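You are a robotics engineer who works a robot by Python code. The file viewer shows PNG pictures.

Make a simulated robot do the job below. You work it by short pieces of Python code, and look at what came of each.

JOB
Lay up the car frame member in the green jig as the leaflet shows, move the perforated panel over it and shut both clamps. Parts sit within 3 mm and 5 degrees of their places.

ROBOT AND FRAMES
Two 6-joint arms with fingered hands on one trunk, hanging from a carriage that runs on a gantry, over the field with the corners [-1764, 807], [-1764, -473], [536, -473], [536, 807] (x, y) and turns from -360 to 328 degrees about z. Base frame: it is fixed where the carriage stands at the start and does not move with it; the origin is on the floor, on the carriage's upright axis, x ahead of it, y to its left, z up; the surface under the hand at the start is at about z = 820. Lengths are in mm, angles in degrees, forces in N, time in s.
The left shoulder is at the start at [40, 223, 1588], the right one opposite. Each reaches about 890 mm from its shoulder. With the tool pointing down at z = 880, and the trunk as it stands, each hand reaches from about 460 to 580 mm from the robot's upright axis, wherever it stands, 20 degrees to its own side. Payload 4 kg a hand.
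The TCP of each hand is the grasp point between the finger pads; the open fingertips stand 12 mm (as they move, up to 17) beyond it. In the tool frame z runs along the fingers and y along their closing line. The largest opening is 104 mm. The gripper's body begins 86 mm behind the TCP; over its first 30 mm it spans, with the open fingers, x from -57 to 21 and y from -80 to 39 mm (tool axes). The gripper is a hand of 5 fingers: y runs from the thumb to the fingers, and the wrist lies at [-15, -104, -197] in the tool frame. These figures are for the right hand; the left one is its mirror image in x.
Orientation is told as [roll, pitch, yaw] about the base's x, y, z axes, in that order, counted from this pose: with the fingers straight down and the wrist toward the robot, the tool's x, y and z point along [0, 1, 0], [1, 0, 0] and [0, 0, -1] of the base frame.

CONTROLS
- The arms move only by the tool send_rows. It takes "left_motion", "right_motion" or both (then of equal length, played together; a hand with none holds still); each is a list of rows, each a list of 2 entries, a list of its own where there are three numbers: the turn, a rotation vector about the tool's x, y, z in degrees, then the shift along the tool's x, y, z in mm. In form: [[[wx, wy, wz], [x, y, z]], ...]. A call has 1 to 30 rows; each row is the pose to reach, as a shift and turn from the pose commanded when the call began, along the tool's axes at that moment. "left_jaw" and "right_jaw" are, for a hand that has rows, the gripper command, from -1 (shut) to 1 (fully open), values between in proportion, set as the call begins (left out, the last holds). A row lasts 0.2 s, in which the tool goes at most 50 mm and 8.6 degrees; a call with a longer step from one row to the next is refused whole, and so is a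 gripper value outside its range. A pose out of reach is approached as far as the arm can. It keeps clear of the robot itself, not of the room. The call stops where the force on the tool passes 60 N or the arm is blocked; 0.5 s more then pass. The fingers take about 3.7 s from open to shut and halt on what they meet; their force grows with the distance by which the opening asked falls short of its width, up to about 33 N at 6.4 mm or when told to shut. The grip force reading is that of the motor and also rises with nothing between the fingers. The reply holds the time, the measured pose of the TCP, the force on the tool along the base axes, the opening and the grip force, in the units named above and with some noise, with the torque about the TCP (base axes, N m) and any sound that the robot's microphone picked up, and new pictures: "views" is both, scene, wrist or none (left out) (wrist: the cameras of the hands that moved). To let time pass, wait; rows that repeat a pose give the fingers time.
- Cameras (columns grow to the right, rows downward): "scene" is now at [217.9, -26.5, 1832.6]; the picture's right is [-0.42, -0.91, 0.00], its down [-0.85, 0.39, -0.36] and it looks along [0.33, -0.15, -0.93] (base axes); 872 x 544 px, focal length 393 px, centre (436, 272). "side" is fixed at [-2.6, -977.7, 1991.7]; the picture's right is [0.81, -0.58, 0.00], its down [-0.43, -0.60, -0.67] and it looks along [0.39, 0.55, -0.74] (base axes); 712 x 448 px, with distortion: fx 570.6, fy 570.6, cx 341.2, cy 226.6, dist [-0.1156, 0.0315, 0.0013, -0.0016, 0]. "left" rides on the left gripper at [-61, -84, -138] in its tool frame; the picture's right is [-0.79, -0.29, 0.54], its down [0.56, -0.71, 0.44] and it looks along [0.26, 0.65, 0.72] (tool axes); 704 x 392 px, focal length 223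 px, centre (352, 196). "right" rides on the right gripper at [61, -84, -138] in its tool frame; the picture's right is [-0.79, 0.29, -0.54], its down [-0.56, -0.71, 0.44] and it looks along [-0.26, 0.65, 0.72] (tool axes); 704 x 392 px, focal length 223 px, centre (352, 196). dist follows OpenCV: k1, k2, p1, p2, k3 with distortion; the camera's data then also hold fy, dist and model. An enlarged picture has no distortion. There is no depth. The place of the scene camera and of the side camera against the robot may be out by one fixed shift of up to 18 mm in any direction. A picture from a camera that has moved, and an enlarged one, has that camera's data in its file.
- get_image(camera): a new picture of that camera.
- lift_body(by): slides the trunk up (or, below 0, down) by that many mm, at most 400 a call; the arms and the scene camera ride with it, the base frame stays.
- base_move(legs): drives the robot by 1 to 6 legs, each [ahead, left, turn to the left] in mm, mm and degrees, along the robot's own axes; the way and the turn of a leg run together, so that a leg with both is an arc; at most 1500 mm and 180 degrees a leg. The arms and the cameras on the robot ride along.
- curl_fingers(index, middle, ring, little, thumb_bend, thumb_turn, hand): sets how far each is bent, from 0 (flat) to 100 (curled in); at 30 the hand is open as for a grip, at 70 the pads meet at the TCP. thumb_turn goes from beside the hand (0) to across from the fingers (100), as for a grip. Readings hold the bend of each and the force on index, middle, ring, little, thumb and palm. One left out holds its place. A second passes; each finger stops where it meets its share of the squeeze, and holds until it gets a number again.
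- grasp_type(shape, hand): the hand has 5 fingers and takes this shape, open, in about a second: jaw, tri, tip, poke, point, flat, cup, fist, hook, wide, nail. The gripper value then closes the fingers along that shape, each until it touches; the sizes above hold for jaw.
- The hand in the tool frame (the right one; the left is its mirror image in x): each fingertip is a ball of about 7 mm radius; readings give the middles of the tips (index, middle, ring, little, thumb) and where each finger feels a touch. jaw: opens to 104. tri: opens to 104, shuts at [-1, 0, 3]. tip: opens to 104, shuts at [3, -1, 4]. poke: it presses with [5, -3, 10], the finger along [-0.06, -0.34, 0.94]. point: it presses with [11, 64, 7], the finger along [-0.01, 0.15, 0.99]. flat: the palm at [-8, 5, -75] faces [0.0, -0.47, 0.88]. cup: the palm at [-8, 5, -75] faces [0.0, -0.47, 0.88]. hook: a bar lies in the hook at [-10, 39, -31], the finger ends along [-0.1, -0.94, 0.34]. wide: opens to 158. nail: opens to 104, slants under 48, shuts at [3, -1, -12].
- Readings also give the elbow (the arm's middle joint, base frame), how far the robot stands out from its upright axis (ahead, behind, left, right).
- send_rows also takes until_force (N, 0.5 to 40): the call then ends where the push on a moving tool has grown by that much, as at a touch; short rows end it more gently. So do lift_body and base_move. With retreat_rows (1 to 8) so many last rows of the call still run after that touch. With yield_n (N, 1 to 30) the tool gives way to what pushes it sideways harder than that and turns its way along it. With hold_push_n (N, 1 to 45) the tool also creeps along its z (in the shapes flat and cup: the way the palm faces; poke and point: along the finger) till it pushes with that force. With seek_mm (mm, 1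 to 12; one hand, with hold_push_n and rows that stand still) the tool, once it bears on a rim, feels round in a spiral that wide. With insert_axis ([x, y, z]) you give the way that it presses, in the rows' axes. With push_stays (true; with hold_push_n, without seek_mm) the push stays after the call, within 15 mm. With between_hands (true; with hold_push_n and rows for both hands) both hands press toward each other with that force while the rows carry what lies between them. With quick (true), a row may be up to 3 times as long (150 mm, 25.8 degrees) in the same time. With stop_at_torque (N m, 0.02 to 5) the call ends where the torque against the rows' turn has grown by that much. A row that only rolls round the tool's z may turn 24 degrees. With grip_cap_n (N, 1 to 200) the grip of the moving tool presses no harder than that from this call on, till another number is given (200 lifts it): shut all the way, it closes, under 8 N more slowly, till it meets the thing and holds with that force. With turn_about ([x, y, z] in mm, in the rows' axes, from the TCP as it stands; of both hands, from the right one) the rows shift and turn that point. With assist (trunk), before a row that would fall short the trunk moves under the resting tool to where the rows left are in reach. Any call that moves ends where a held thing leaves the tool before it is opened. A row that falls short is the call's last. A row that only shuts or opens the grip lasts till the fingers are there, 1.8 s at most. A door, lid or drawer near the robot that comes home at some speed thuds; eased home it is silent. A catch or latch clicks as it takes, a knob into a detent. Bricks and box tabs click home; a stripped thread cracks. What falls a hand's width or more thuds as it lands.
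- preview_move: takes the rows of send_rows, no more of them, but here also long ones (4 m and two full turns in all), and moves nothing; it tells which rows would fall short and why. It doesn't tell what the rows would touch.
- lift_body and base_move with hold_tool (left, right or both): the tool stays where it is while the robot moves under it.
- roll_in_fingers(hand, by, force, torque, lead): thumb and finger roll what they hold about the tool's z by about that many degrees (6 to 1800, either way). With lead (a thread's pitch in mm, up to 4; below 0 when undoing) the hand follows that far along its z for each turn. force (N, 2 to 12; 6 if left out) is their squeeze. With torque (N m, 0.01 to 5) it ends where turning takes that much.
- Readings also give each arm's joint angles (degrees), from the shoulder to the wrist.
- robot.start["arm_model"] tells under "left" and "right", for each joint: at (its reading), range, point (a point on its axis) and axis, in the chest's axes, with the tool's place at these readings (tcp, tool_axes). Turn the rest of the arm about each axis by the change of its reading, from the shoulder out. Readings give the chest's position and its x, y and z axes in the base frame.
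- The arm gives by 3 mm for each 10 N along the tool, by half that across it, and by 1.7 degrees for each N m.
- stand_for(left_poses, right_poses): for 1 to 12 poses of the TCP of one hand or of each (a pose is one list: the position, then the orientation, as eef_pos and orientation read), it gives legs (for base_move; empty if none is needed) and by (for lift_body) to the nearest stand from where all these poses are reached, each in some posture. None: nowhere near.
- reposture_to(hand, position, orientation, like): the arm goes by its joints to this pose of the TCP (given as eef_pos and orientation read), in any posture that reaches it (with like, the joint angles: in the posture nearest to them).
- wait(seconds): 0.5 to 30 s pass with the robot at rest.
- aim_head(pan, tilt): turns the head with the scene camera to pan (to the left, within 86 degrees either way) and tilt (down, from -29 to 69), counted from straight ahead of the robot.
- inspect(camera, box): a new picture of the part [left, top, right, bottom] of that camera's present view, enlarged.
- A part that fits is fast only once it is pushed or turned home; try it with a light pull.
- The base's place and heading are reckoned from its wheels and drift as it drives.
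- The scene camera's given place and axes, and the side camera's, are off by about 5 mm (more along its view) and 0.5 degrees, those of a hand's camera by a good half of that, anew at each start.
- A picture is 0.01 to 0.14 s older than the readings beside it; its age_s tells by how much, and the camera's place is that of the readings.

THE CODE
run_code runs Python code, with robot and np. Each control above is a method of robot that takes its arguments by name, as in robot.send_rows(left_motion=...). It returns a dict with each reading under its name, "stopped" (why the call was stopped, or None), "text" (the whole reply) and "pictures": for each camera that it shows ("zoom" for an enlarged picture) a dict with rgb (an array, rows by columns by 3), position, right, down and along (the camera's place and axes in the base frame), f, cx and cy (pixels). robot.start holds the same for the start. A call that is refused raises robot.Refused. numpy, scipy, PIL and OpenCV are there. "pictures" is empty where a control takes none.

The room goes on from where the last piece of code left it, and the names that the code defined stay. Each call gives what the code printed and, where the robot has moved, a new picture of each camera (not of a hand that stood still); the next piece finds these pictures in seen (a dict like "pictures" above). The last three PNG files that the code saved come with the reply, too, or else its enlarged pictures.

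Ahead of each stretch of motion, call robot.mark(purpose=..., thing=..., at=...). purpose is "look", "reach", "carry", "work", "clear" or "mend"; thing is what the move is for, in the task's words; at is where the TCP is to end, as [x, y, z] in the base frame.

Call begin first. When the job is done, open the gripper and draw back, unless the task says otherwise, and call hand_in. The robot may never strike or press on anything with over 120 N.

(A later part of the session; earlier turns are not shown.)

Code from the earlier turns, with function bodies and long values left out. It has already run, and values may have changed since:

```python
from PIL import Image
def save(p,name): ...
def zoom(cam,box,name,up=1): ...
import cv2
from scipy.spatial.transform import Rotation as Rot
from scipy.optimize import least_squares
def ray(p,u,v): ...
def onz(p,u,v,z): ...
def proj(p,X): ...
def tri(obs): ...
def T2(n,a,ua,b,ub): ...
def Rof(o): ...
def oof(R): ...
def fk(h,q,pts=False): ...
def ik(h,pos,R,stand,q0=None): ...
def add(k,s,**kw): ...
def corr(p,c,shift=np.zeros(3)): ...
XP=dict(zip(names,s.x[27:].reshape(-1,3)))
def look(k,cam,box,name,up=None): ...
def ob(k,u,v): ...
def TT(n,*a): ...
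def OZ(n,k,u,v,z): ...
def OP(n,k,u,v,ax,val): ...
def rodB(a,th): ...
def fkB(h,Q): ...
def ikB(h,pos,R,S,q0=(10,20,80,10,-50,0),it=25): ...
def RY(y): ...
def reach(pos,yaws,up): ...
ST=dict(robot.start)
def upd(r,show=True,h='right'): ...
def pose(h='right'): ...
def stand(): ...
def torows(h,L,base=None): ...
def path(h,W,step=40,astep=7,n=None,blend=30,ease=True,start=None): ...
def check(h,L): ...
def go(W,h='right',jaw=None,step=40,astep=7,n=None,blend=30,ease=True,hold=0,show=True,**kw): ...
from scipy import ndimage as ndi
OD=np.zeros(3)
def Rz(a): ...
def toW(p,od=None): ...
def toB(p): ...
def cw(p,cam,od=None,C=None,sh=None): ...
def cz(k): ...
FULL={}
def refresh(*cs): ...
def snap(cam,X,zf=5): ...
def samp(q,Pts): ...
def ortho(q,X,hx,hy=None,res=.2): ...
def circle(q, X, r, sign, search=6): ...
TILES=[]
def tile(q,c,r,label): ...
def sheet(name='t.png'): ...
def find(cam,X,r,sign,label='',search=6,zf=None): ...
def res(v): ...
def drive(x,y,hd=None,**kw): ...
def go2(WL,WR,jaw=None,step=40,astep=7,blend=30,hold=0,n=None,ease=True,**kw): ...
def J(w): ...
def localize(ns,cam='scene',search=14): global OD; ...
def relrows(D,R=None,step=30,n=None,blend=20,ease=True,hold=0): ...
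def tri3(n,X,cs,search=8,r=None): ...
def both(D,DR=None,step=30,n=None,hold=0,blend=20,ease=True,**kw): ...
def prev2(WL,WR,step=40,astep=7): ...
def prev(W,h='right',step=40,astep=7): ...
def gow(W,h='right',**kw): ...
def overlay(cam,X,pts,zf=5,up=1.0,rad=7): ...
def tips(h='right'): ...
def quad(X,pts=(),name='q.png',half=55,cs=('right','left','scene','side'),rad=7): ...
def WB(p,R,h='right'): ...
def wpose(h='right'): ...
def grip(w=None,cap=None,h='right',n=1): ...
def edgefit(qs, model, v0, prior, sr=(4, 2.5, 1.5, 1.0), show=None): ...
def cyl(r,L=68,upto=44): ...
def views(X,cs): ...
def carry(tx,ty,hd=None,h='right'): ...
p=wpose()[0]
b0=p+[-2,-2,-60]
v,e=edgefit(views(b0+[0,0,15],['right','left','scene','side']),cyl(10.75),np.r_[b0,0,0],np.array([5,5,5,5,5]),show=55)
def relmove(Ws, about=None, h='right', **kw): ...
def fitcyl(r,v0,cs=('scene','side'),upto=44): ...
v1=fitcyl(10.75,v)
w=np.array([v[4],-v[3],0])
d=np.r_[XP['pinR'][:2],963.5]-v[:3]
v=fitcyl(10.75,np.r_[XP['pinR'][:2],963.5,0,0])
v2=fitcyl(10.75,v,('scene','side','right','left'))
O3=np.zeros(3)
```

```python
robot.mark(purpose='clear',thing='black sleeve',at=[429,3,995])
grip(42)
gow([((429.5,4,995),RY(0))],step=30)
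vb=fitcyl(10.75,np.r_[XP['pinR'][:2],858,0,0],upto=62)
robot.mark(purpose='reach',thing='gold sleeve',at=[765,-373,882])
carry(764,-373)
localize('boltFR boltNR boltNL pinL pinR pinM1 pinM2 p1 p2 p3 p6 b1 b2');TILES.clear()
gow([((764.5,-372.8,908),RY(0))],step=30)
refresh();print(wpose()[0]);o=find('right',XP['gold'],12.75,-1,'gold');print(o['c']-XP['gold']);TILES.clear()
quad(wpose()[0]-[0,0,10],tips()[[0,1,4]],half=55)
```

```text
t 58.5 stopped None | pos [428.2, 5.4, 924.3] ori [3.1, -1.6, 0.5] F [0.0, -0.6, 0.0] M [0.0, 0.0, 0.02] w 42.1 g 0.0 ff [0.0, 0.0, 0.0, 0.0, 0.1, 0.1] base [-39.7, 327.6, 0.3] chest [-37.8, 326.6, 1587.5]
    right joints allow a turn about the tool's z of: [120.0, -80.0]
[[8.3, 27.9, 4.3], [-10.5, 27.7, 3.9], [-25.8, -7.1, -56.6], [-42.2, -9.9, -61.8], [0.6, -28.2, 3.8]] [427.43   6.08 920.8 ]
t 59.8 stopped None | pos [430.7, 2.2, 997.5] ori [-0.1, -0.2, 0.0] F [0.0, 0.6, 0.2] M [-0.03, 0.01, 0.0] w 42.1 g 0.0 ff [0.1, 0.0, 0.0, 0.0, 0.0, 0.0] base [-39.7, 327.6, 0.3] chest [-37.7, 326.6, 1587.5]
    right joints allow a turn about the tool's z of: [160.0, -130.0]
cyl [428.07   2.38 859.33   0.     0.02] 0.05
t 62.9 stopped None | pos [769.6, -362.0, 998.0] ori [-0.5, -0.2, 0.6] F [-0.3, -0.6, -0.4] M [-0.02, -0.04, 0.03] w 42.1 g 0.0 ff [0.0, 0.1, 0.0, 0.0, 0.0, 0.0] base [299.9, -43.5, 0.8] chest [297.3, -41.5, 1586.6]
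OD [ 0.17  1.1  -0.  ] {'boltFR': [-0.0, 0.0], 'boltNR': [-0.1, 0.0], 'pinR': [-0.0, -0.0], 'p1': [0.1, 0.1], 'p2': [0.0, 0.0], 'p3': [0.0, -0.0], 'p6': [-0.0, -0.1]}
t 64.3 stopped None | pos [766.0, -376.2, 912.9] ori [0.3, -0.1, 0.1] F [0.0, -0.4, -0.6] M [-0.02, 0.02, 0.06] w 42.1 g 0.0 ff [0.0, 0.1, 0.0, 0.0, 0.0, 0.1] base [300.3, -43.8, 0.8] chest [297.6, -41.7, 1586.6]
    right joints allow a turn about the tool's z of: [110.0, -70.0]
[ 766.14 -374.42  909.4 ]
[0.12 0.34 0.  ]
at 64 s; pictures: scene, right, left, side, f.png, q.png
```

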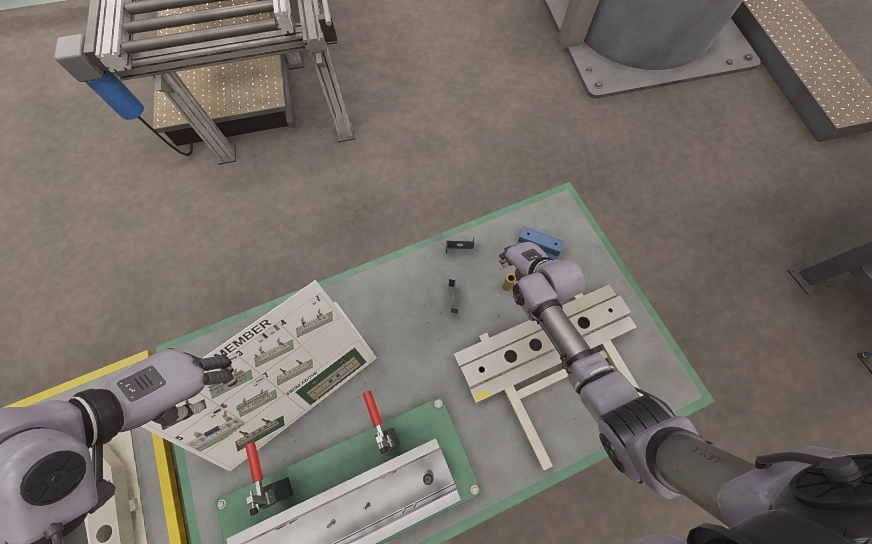

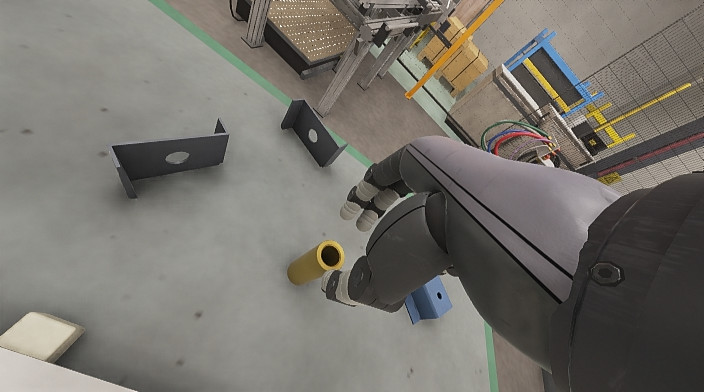

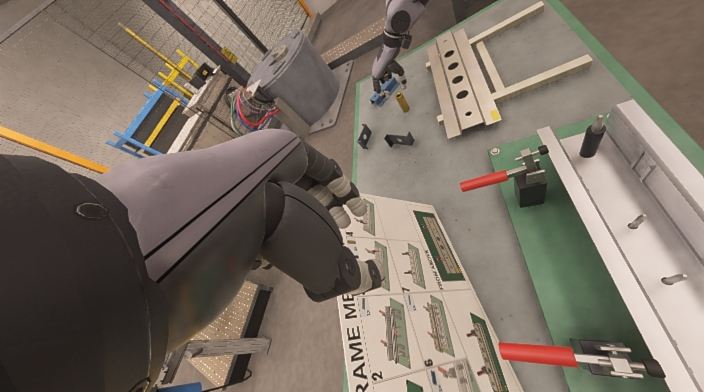

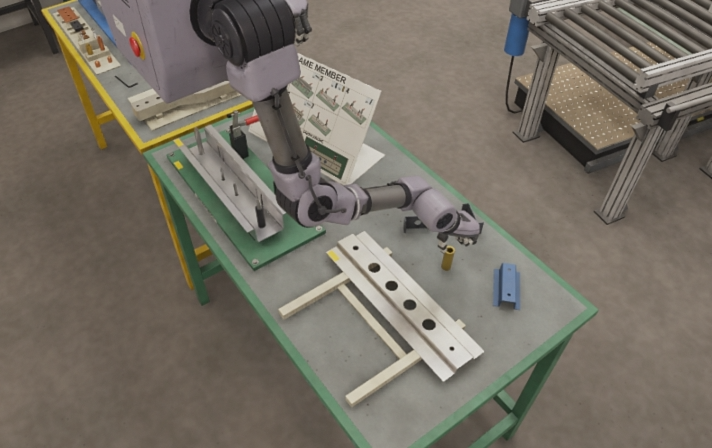

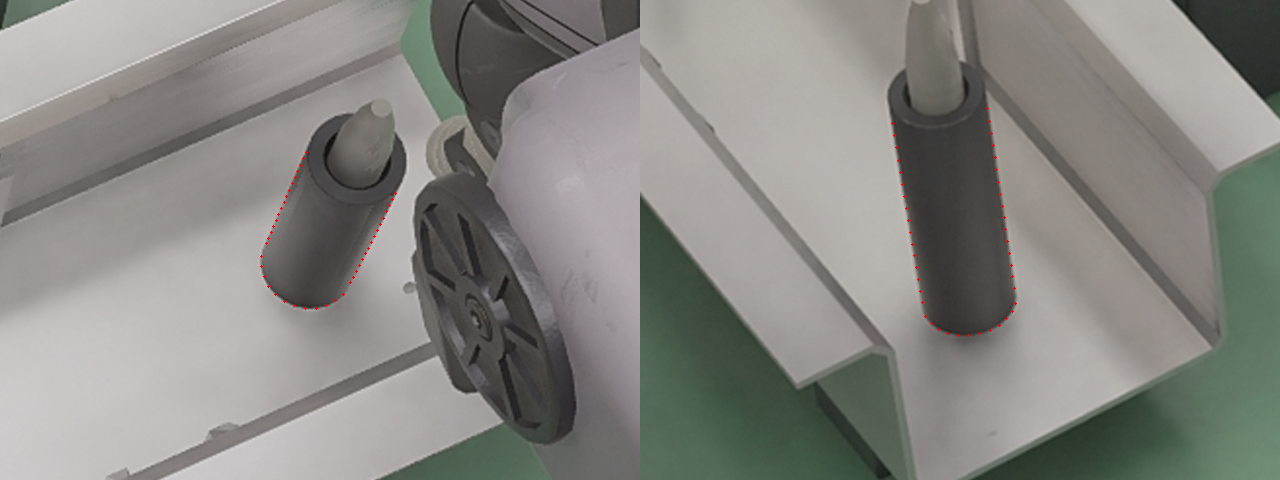

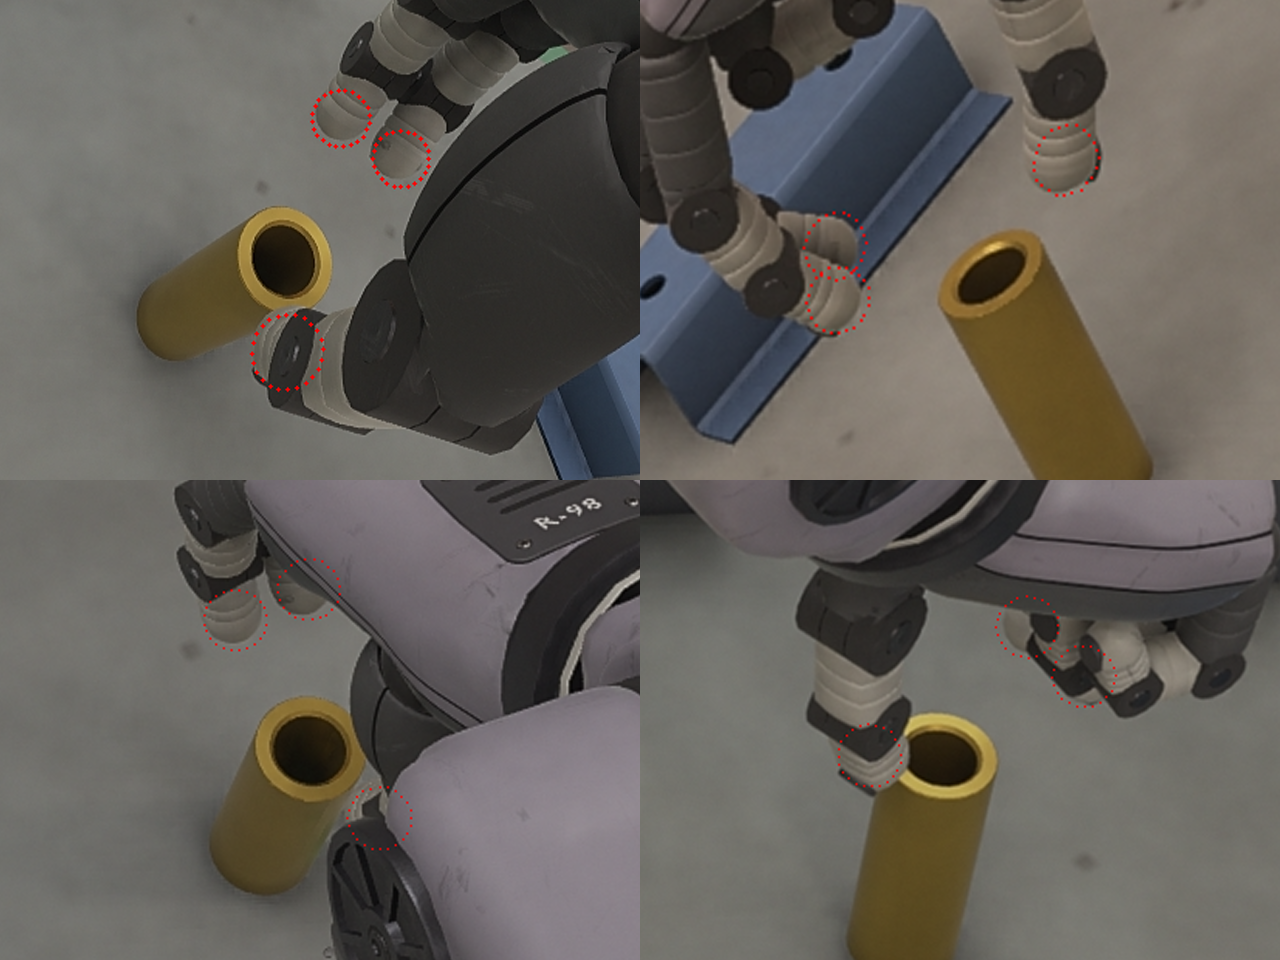

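```python
relmove([((-1.2,1.2,-30),O3)],step=15)
r=grip(cap=13)
if ST['right_grip_width']>10 and min(np.array(ST['right_finger forces'])[[0,1,4]])>1.5:
    robot.mark(purpose='carry',thing='gold sleeve',at=[429,373,921])
    relmove([((0,0,160),O3)],step=35)
    p=wpose()[0];v=fitcyl(12.75,np.r_[p+[-2,-1,-61],0,0]);print(p)
```

```text
t 65.4 stopped None | pos [762.6, -373.4, 880.9] ori [0.3, -0.1, 0.1] F [0.2, -0.2, 0.7] M [0.0, -0.04, 0.0] w 42.1 g 0.0 ff [0.1, 0.1, 0.0, 0.1, 0.1, 0.0] base [300.3, -43.8, 0.8] chest [297.6, -41.8, 1586.6]
    right joints allow a turn about the tool's z of: [0.0, -50.0]
t 67.5 stopped None | pos [762.4, -373.2, 881.0] ori [0.3, -0.1, 0.1] F [-0.6, -0.1, -0.1] M [-0.01, -0.02, 0.0] w 19.6 g 10.0 ff [4.2, 3.4, 0.0, 0.0, 7.6, 0.0] base [300.3, -43.8, 0.8] chest [297.6, -41.8, 1586.6]
    right_touch: [[5.6, 9.0, 4.2], [-6.0, 9.0, 2.3], -, -, [1.3, -13.8, 3.0]]
    right joints allow a turn about the tool's z of: [0.0, -50.0]
[[7.4, 14.0, 3.8], [-10.4, 13.4, 2.7], [-26.5, -7.8, -60.9], [-42.2, -9.3, -65.5], [0.4, -19.9, 2.7]] [ 762.54 -371.42  877.5 ]
t 69.3 stopped None | pos [764.3, -372.4, 1039.8] ori [0.2, -0.1, 0.0] F [-0.2, -0.5, -1.1] M [0.01, 0.01, -0.02] w 17.3 g 12.7 ff [6.1, 6.0, 0.1, 0.0, 11.6, 0.0] base [300.3, -43.8, 0.8] chest [297.6, -41.8, 1586.6]
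    right_touch: [[5.4, 9.9, 5.1], [-8.3, 9.2, 3.3], -, -, [0.4, -14.0, 2.6]]
    right joints allow a turn about the tool's z of: [170.0, -170.0]
cyl [ 764.74 -373.9   975.87    1.22    0.79] 0.1
[ 764.44 -370.62 1036.3 ]
at 69 s; pictures: scene, right, side, f.png
```

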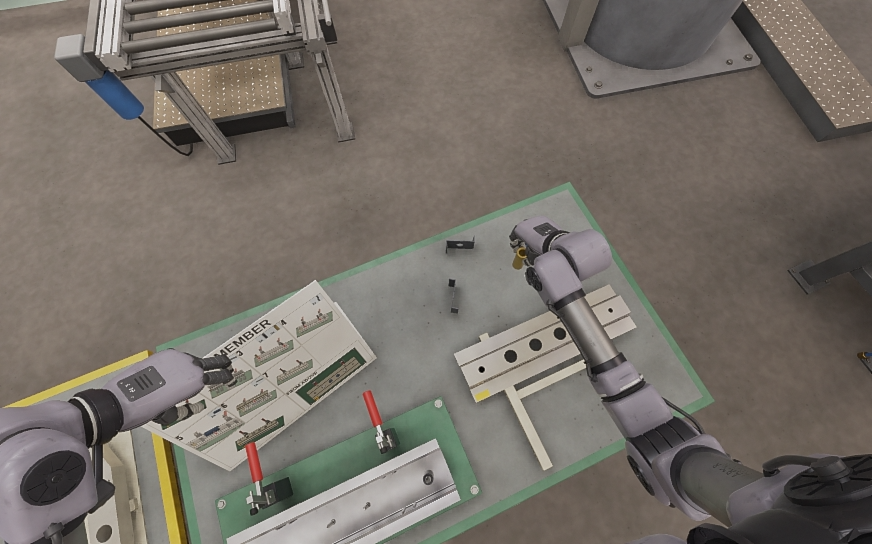

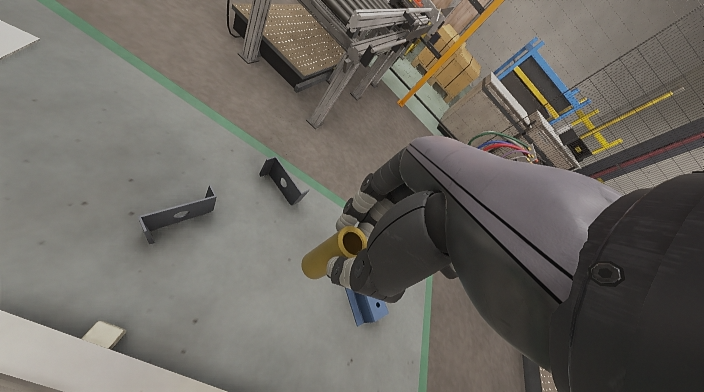

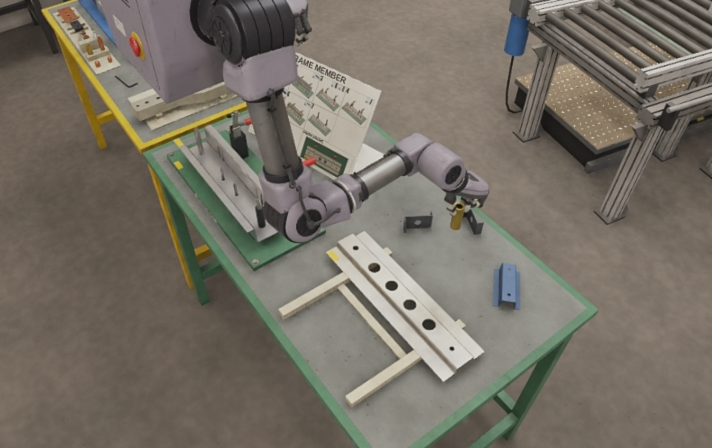

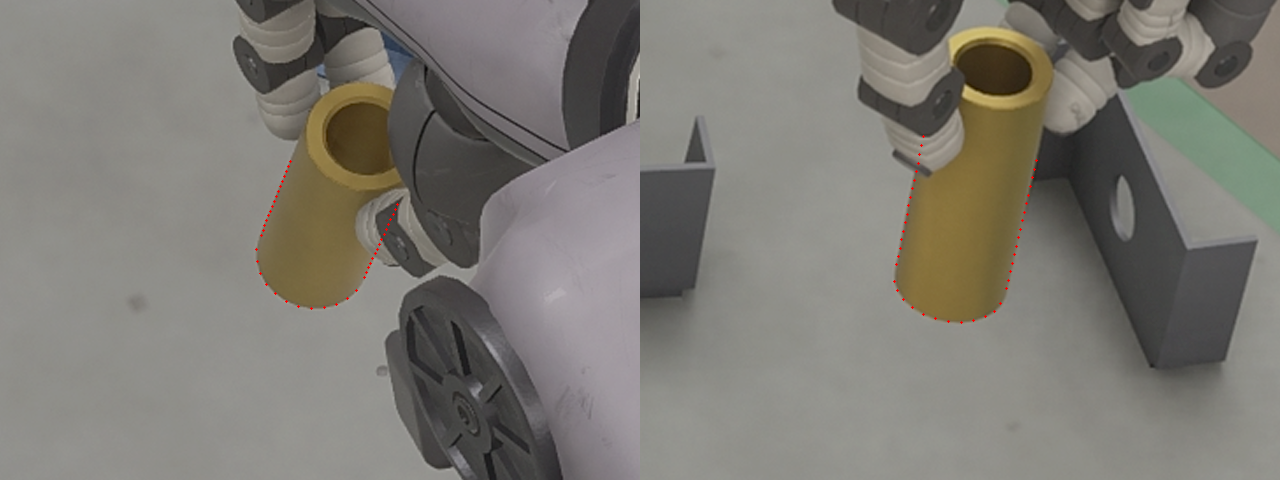

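```python
def carryv(pts,h='right'):
    # pts: list of (x,y,heading or None) for the TCP; straight legs or arcs
    p=pose(h)[0];b=stand()[:3].copy();rel=Rz(-b[2])@(p-[b[0],b[1],0]);legs=[]
    for x,y,hd in pts:
        h2=b[2] if hd is None else hd-OD[2];t=toB([x,y,0])-Rz(h2)@rel;turn=h2-b[2]
        d=Rz(-b[2])@np.array([t[0]-b[0],t[1]-b[1],0])
        if abs(turn)>1e-3: d=Rz(-turn/2)@d*np.radians(turn/2)/np.sin(np.radians(turn/2))
        legs.append([float(d[0]),float(d[1]),float(turn)]);b=np.array([t[0],t[1],h2])
    print('legs',np.round(legs,1).tolist(),'->',b);return upd(robot.base_move(legs=legs))
off=v[:3]-p
carryv([(445,-40,None),(427,374,0)])
localize('boltFR boltNR boltNL boltFL pinR pinM1 pinM2 p1 p2 p3 p6');sheet()
p=wpose()[0];v=fitcyl(12.75,np.r_[p+off,v[3:]]);print(p,XP['pinL'])
```

```text
legs [[-314.8, 335.7, 0.0], [-10.5, 420.5, -0.8]] -> [-32.57 707.91   0.  ]
t 74.5 stopped None | pos [425.3, 377.5, 1040.4] ori [-0.1, 0.1, -0.9] F [-0.7, -0.2, -0.9] M [0.02, -0.01, -0.02] w 18.4 g 12.8 ff [6.6, 5.3, 0.0, 0.0, 11.1, 0.1] base [-34.9, 717.7, -0.3] chest [-33.8, 717.3, 1587.6]
    right_touch: [[4.0, 9.5, 3.7], [-8.2, 8.5, 2.3], -, -, [-0.2, -14.0, 2.6]]
OD [-2.35  0.12  0.02] {'boltNR': [-0.2, -0.2], 'boltNL': [-0.6, 0.2], 'boltFL': [1.8, 0.1], 'p1': [-0.0, 0.1], 'p2': [-0.1, 0.0], 'p3': [0.0, -0.1], 'p6': [0.1, -0.1]}
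cyl [423.59 377.46 975.99   0.57  -0.1 ] 0.09
[ 422.87  378.32 1036.9 ] [427.08 372.28 959.13]
at 75 s; pictures: scene, right, left, side, t.png, f.png
```

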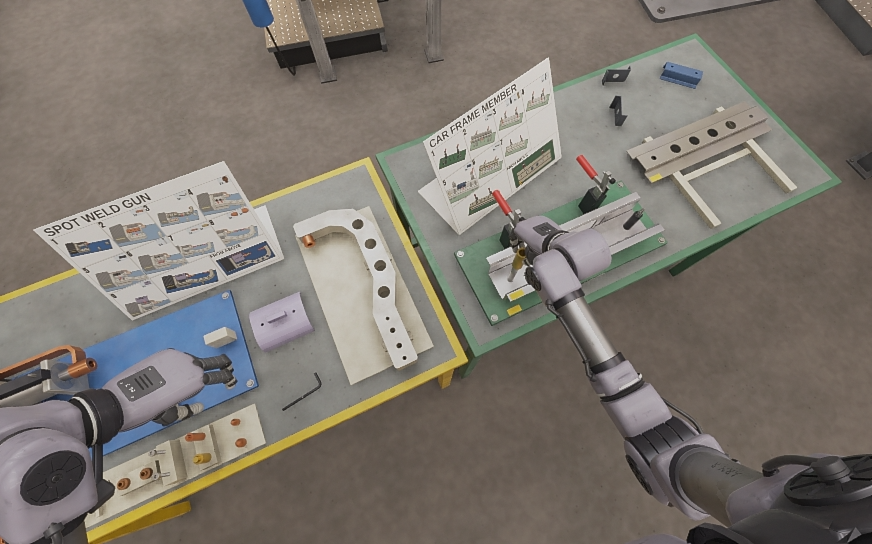

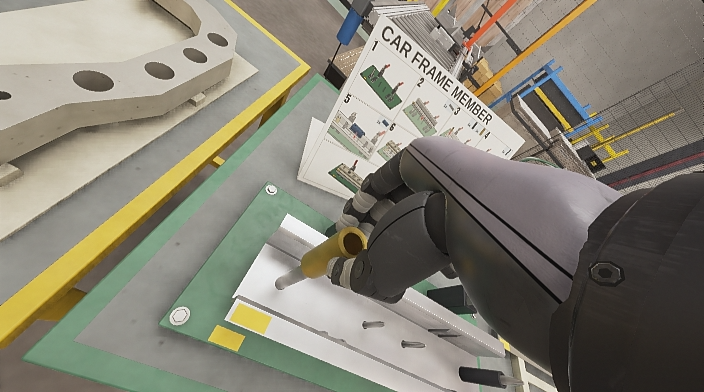

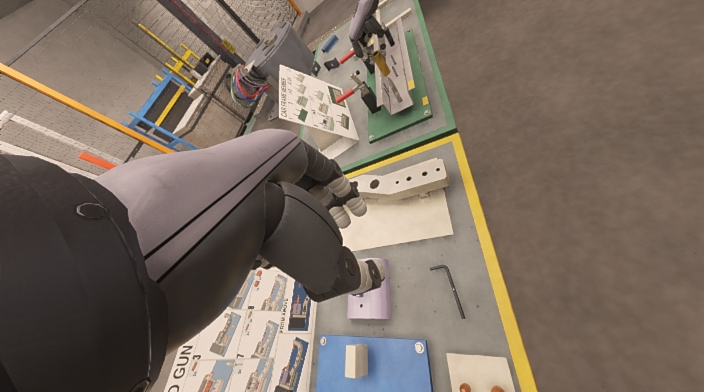

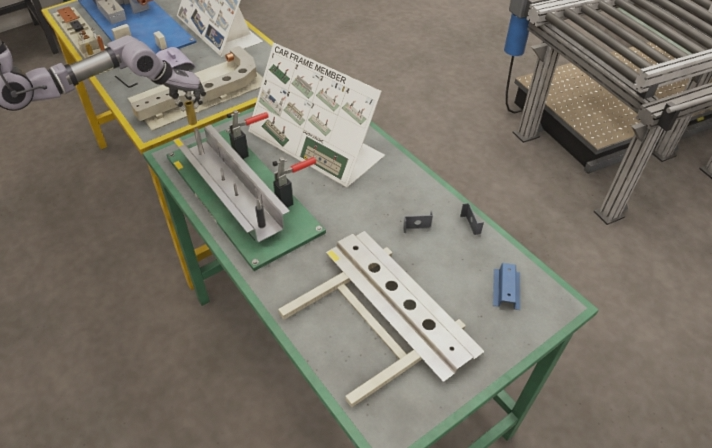

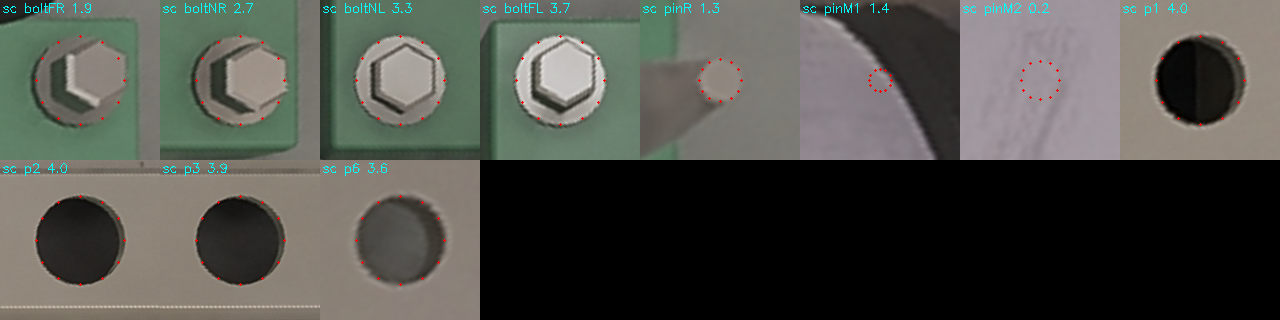

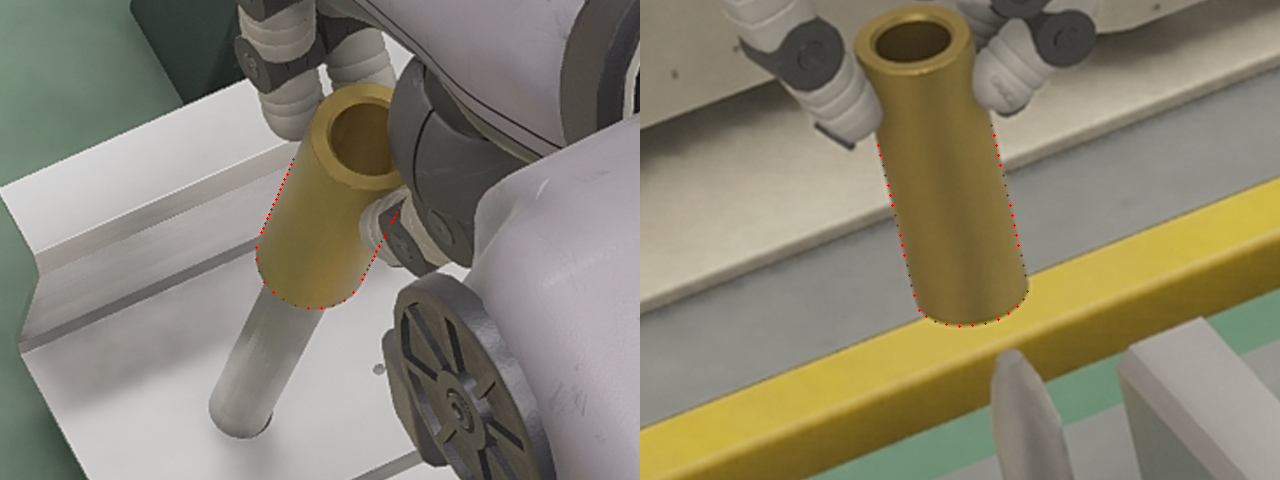

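```python
XP['boltFL']=XP['boltFL']+[1.9,.3,0]
d=np.r_[XP['pinL'][:2]-v[:2],0];w=np.array([v[4],-v[3],0])
relmove([(d+[0,0,-11],w),(d+[0,0,858-v[2]],w)],about=v[:3],step=8,blend=3,until_force=6)
refresh();quad(np.r_[XP['pinL'][:2],900],half=65);print(wpose()[0])
vg=fitcyl(12.75,np.r_[XP['pinL'][:2],859,0,0])
```

```text
t 79.9 stopped None | pos [427.4, 372.3, 922.3] ori [-0.2, -0.4, -1.1] F [-0.2, -0.2, 1.6] M [0.0, 0.05, 0.01] w 19.0 g 13.5 ff [6.6, 5.4, 0.0, 0.0, 11.7, 0.1] base [-34.9, 718.1, -0.3] chest [-33.8, 717.6, 1587.7]
    right_touch: [[4.1, 10.2, 2.3], [-8.0, 7.8, 2.9], -, -, [-0.3, -14.7, 3.2]]
    right joints allow a turn about the tool's z of: [110.0, -80.0]
[424.97 373.12 918.8 ]
cyl [426.6  372.95 859.39  -0.52  -2.32] 0.14
at 80 s; pictures: scene, right, side, q.png, f.png
```

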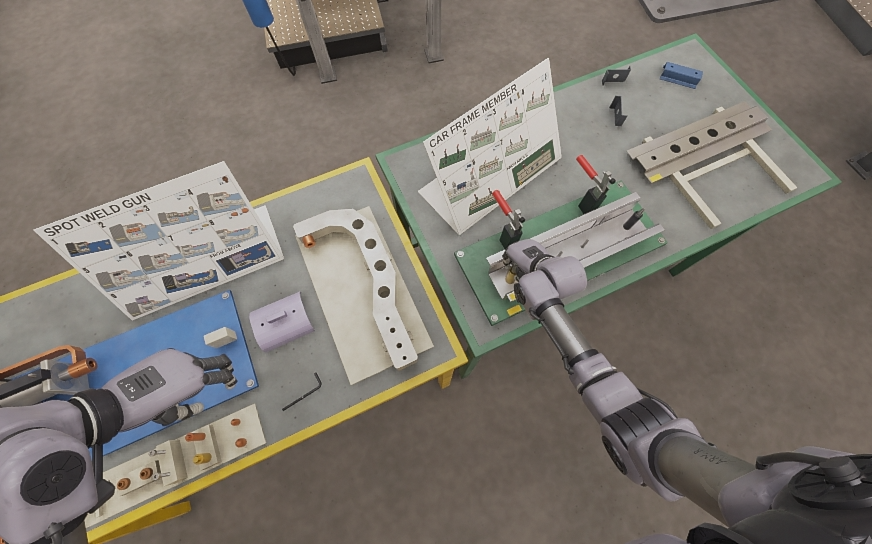

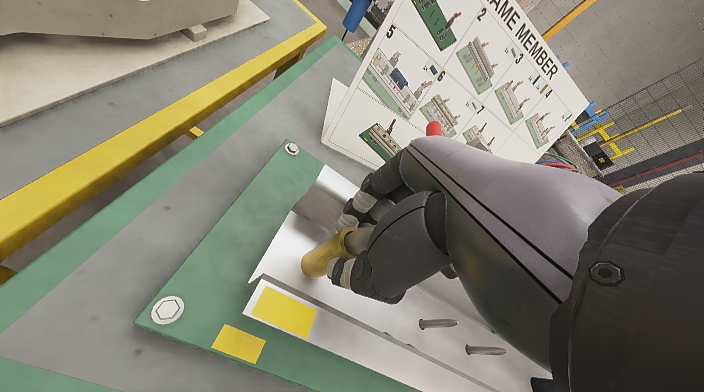

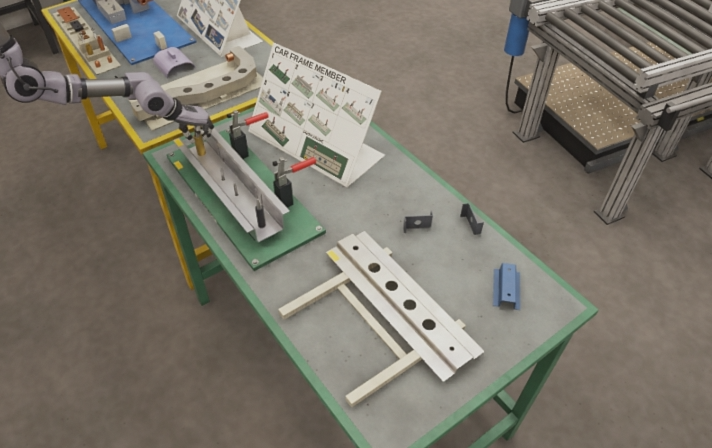

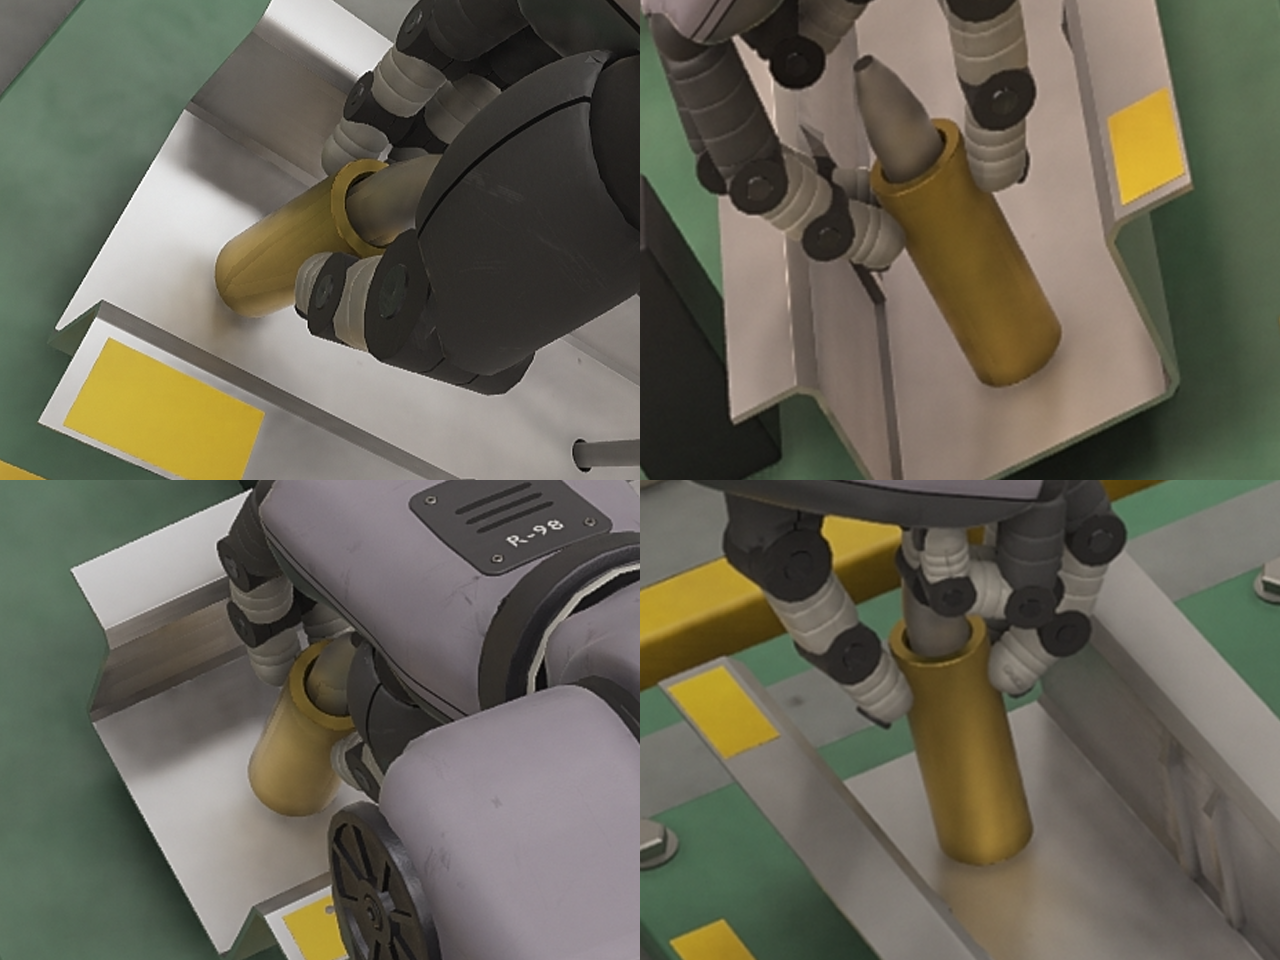

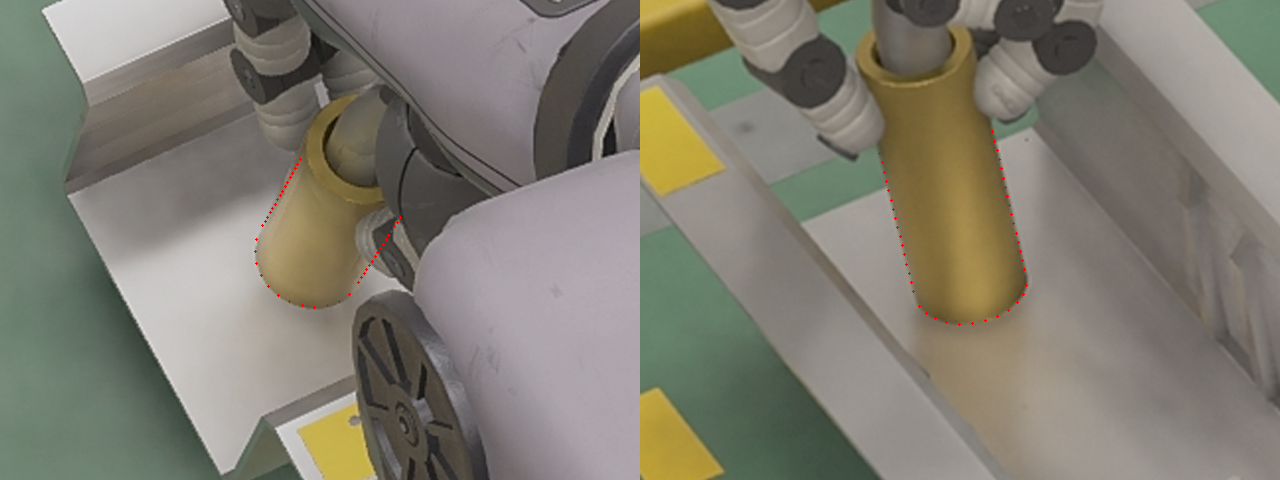

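```python
def plane_view(cam,X,ax1,ax2,h1,h2,res=.2,grid=10):
    q=views(X,[cam])[0];g1=np.arange(-h1,h1,res);g2=np.arange(-h2,h2,res);A,B=np.meshgrid(g1,g2)
    im=np.clip(samp(q,X+A[...,None]*ax1+B[...,None]*ax2),0,255);im=(255*(im/255)**.7).astype(np.uint8).copy()
    for a in range(-int(h1//grid)*grid,int(h1),grid):
        for b in range(-int(h2//grid)*grid,int(h2),grid):
            cv2.circle(im,(int((a+h1)/res),int((b+h2)/res)),2 if a and b else 3,(255,0,0) if a and b else (0,255,0),-1)
    return im
refresh();p,R=wpose()
a=plane_view('left',p+R@[10,0,-30],R[:,1],R[:,2],70,60);b=plane_view('side',p+R@[-40,0,-30],R[:,1],R[:,2],70,60)
Image.fromarray(np.hstack([a,b])).save('a.png');print(ST['right_fingertips'])
for hd,rel,yaw in [(0,(440,-300),57),(15,(440,-300),57),(30,(440,-300),57),(30,(420,-300),90),(45,(440,-300),90),(20,(400,-300),90),(0,(340,-320),90),(0,(440,-330),-25.5),(0,(440,-330),-47),(-20,(440,-330),-47)]:
    X=Rz(hd)@np.array([*rel,0])
    print(hd,rel,yaw,[np.r_[Q[0],m].round().tolist() for Q,m in [ikB('right',X+[0,0,z],RY(yaw),(0,0,hd,1588)) for z in(845,900,1030)]])
```

```text
[[7.0, 14.1, 2.8], [-10.4, 11.1, 3.1], [-26.9, -4.7, -66.2], [-42.7, -6.9, -71.7], [-0.7, -19.5, 2.6]]
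0 (440, -300) 57 [[37.0, 13.0, 2.0, 69.0, -45.0, -117.0, -7.0], [12.0, 14.0, 57.0, 54.0, -59.0, -82.0, 37.0], [2.0, 19.0, 92.0, 51.0, -74.0, -59.0, 41.0]]
15 (440, -300) 57 [[17.0, 11.0, 38.0, 59.0, -42.0, -84.0, 18.0], [6.0, 12.0, 65.0, 48.0, -50.0, -65.0, 35.0], [-2.0, 17.0, 97.0, 42.0, -66.0, -44.0, 40.0]]
30 (440, -300) 57 [[11.0, 9.0, 48.0, 49.0, -33.0, -62.0, 28.0], [2.0, 10.0, 69.0, 38.0, -42.0, -46.0, 33.0], [-5.0, 14.0, 100.0, 31.0, -61.0, -29.0, 37.0]]
30 (420, -300) 90 [[27.0, 13.0, 20.0, 64.0, -51.0, -109.0, 0.0], [9.0, 14.0, 61.0, 54.0, -61.0, -84.0, 37.0], [-1.0, 21.0, 95.0, 53.0, -75.0, -61.0, 40.0]]
45 (440, -300) 90 [[19.0, 12.0, 35.0, 61.0, -43.0, -89.0, 15.0], [7.0, 13.0, 63.0, 50.0, -52.0, -69.0, 36.0], [-1.0, 18.0, 96.0, 44.0, -68.0, -47.0, 41.0]]
20 (400, -300) 90 [[27.0, 13.0, 20.0, 62.0, -56.0, -116.0, 0.0], [8.0, 15.0, 61.0, 55.0, -67.0, -92.0, 38.0], [-1.0, 22.0, 96.0, 57.0, -80.0, -70.0, 35.0]]
0 (340, -320) 90 [[18.0, 15.0, 33.0, 56.0, -70.0, -125.0, 13.0], [5.0, 18.0, 64.0, 56.0, -79.0, -108.0, 36.0], [-6.0, 27.0, 98.0, 64.0, -89.0, -86.0, 26.0]]
0 (440, -330) -25.5 [[7.0, 4.0, 36.0, -52.0, -15.0, 73.0, 10.0], [-0.0, 2.0, 62.0, -27.0, -30.0, 46.0, 25.0], [-7.0, 3.0, 96.0, -16.0, -56.0, 32.0, 26.0]]
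0 (440, -330) -47 [[11.0, 1.0, 31.0, -62.0, -29.0, 99.0, 11.0], [3.0, -1.0, 56.0, -44.0, -40.0, 76.0, 22.0], [-3.0, -2.0, 90.0, -32.0, -63.0, 55.0, 21.0]]
-20 (440, -330) -47 [[8.0, 4.0, 36.0, -54.0, -16.0, 76.0, 11.0], [-0.0, 2.0, 61.0, -28.0, -31.0, 48.0, 25.0], [-6.0, 2.0, 95.0, -17.0, -57.0, 33.0, 25.0]]
at 80 s; pictures: a.png
```

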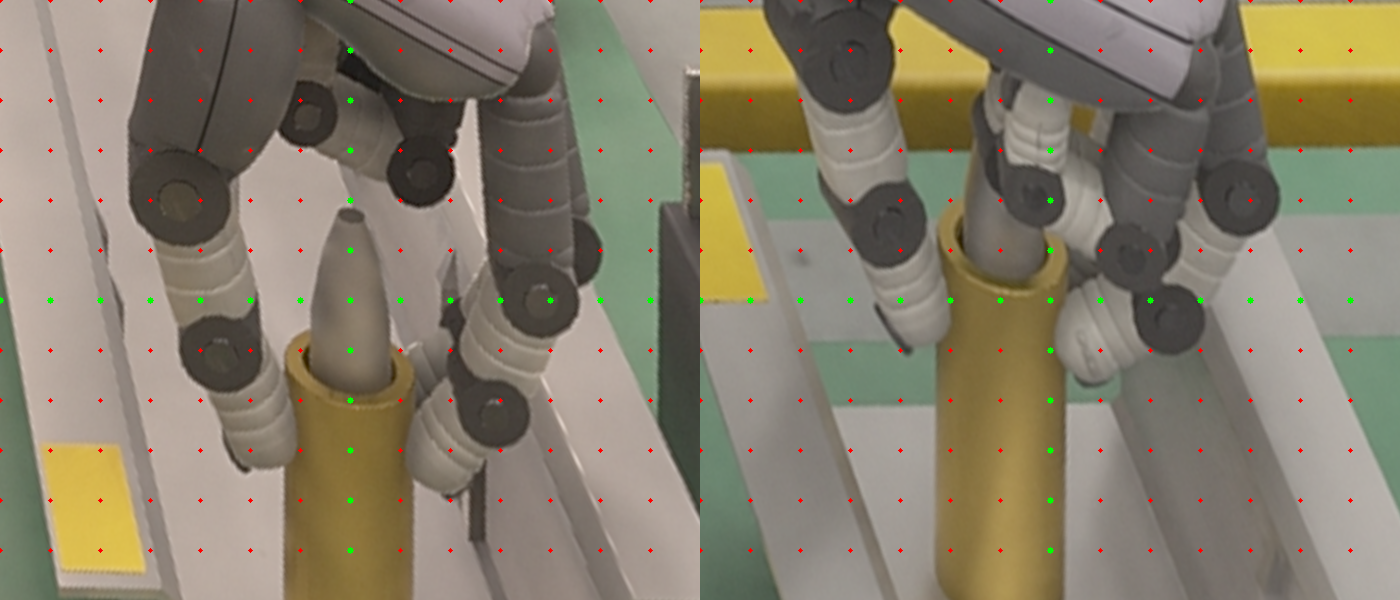

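```python
robot.mark(purpose='clear',thing='gold sleeve',at=[410,400,1045])
grip(43)
p=wpose()[0]
gow([(p+[0,0,70],RY(0)),((408,405,1048),RY(25))],step=35,blend=15)
vg=fitcyl(12.75,np.r_[XP['pinL'][:2],859,0,0],upto=62)
cA=(XP['zA2']+XP['zA3'])/2;cB=(XP['zB2']+XP['zB3'])/2
robot.mark(purpose='reach',thing='first bulkhead',at=[791,-224,866])
carryv([(cA[0],cA[1],30)])
upd(robot.lift_body(by=-45))
localize('boltFR boltNR boltFL pinL pinR pinM1 pinM2 p1 p2 p3 p4 p6 b1 b2');TILES.clear()
print(wpose()[0]);quad(cA-[0,0,22],half=55)
```

```text
t 81.6 stopped None | pos [426.3, 374.1, 922.3] ori [-0.3, -0.2, -1.1] F [0.1, -0.2, -0.4] M [0.01, -0.01, -0.03] w 43.3 g 0.1 ff [0.0, 0.1, 0.1, 0.0, 0.1, 0.0] base [-34.9, 718.1, -0.3] chest [-33.8, 717.6, 1587.6]
    right joints allow a turn about the tool's z of: [110.0, -80.0]
[[7.1, 28.3, 4.2], [-10.3, 28.2, 3.0], [-25.9, -7.5, -55.9], [-42.0, -9.6, -62.9], [-0.2, -29.9, 2.6]] [423.87 374.92 918.8 ]
t 83.7 stopped None | pos [410.7, 403.2, 1052.2] ori [0.0, -0.2, 25.3] F [-0.2, 0.9, -0.3] M [0.03, -0.03, 0.02] w 43.6 g 0.0 ff [0.0, 0.0, 0.1, 0.0, 0.0, 0.0] base [-34.9, 718.1, -0.3] chest [-33.8, 717.6, 1587.6]
    right joints allow a turn about the tool's z of: [170.0, -100.0]
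cyl [426.46 372.72 859.17   0.14  -0.38] 0.13
legs [[46.3, -949.1, 30.3]] -> [ 249.61 -177.03   29.98]
t 88.8 stopped None | pos [789.2, -227.4, 1050.3] ori [-0.1, -0.3, 55.2] F [-0.1, -0.6, -0.2] M [0.01, 0.01, -0.01] w 43.6 g 0.0 ff [0.0, 0.1, 0.0, 0.1, 0.1, 0.1] base [250.6, -172.3, 29.5] chest [245.7, -175.2, 1587.0]
t 89.9 stopped None | pos [789.1, -226.2, 1007.9] ori [0.0, -0.3, 55.2] F [-0.1, -0.3, -0.5] M [0.0, 0.03, -0.02] w 43.6 g 0.0 ff [0.0, 0.0, 0.1, 0.0, 0.0, 0.0] base [250.8, -172.5, 29.5] chest [247.1, -174.7, 1541.8]
OD [ 0.17  2.15 -0.01] {'boltFR': [0.0, 0.0], 'boltNR': [-0.1, 0.1], 'pinL': [-0.0, 0.0], 'pinR': [-0.1, 0.0], 'pinM2': [-0.1, 0.0], 'p1': [0.1, 0.1], 'p2': [0.1, -0.0], 'p3': [0.0, -0.0], 'p4': [-0.1, -0.1], 'b2': [0.1, -0.2]}
[ 789.21 -223.41 1004.4 ]
at 90 s; pictures: scene, right, left, side, f.png, q.png
```

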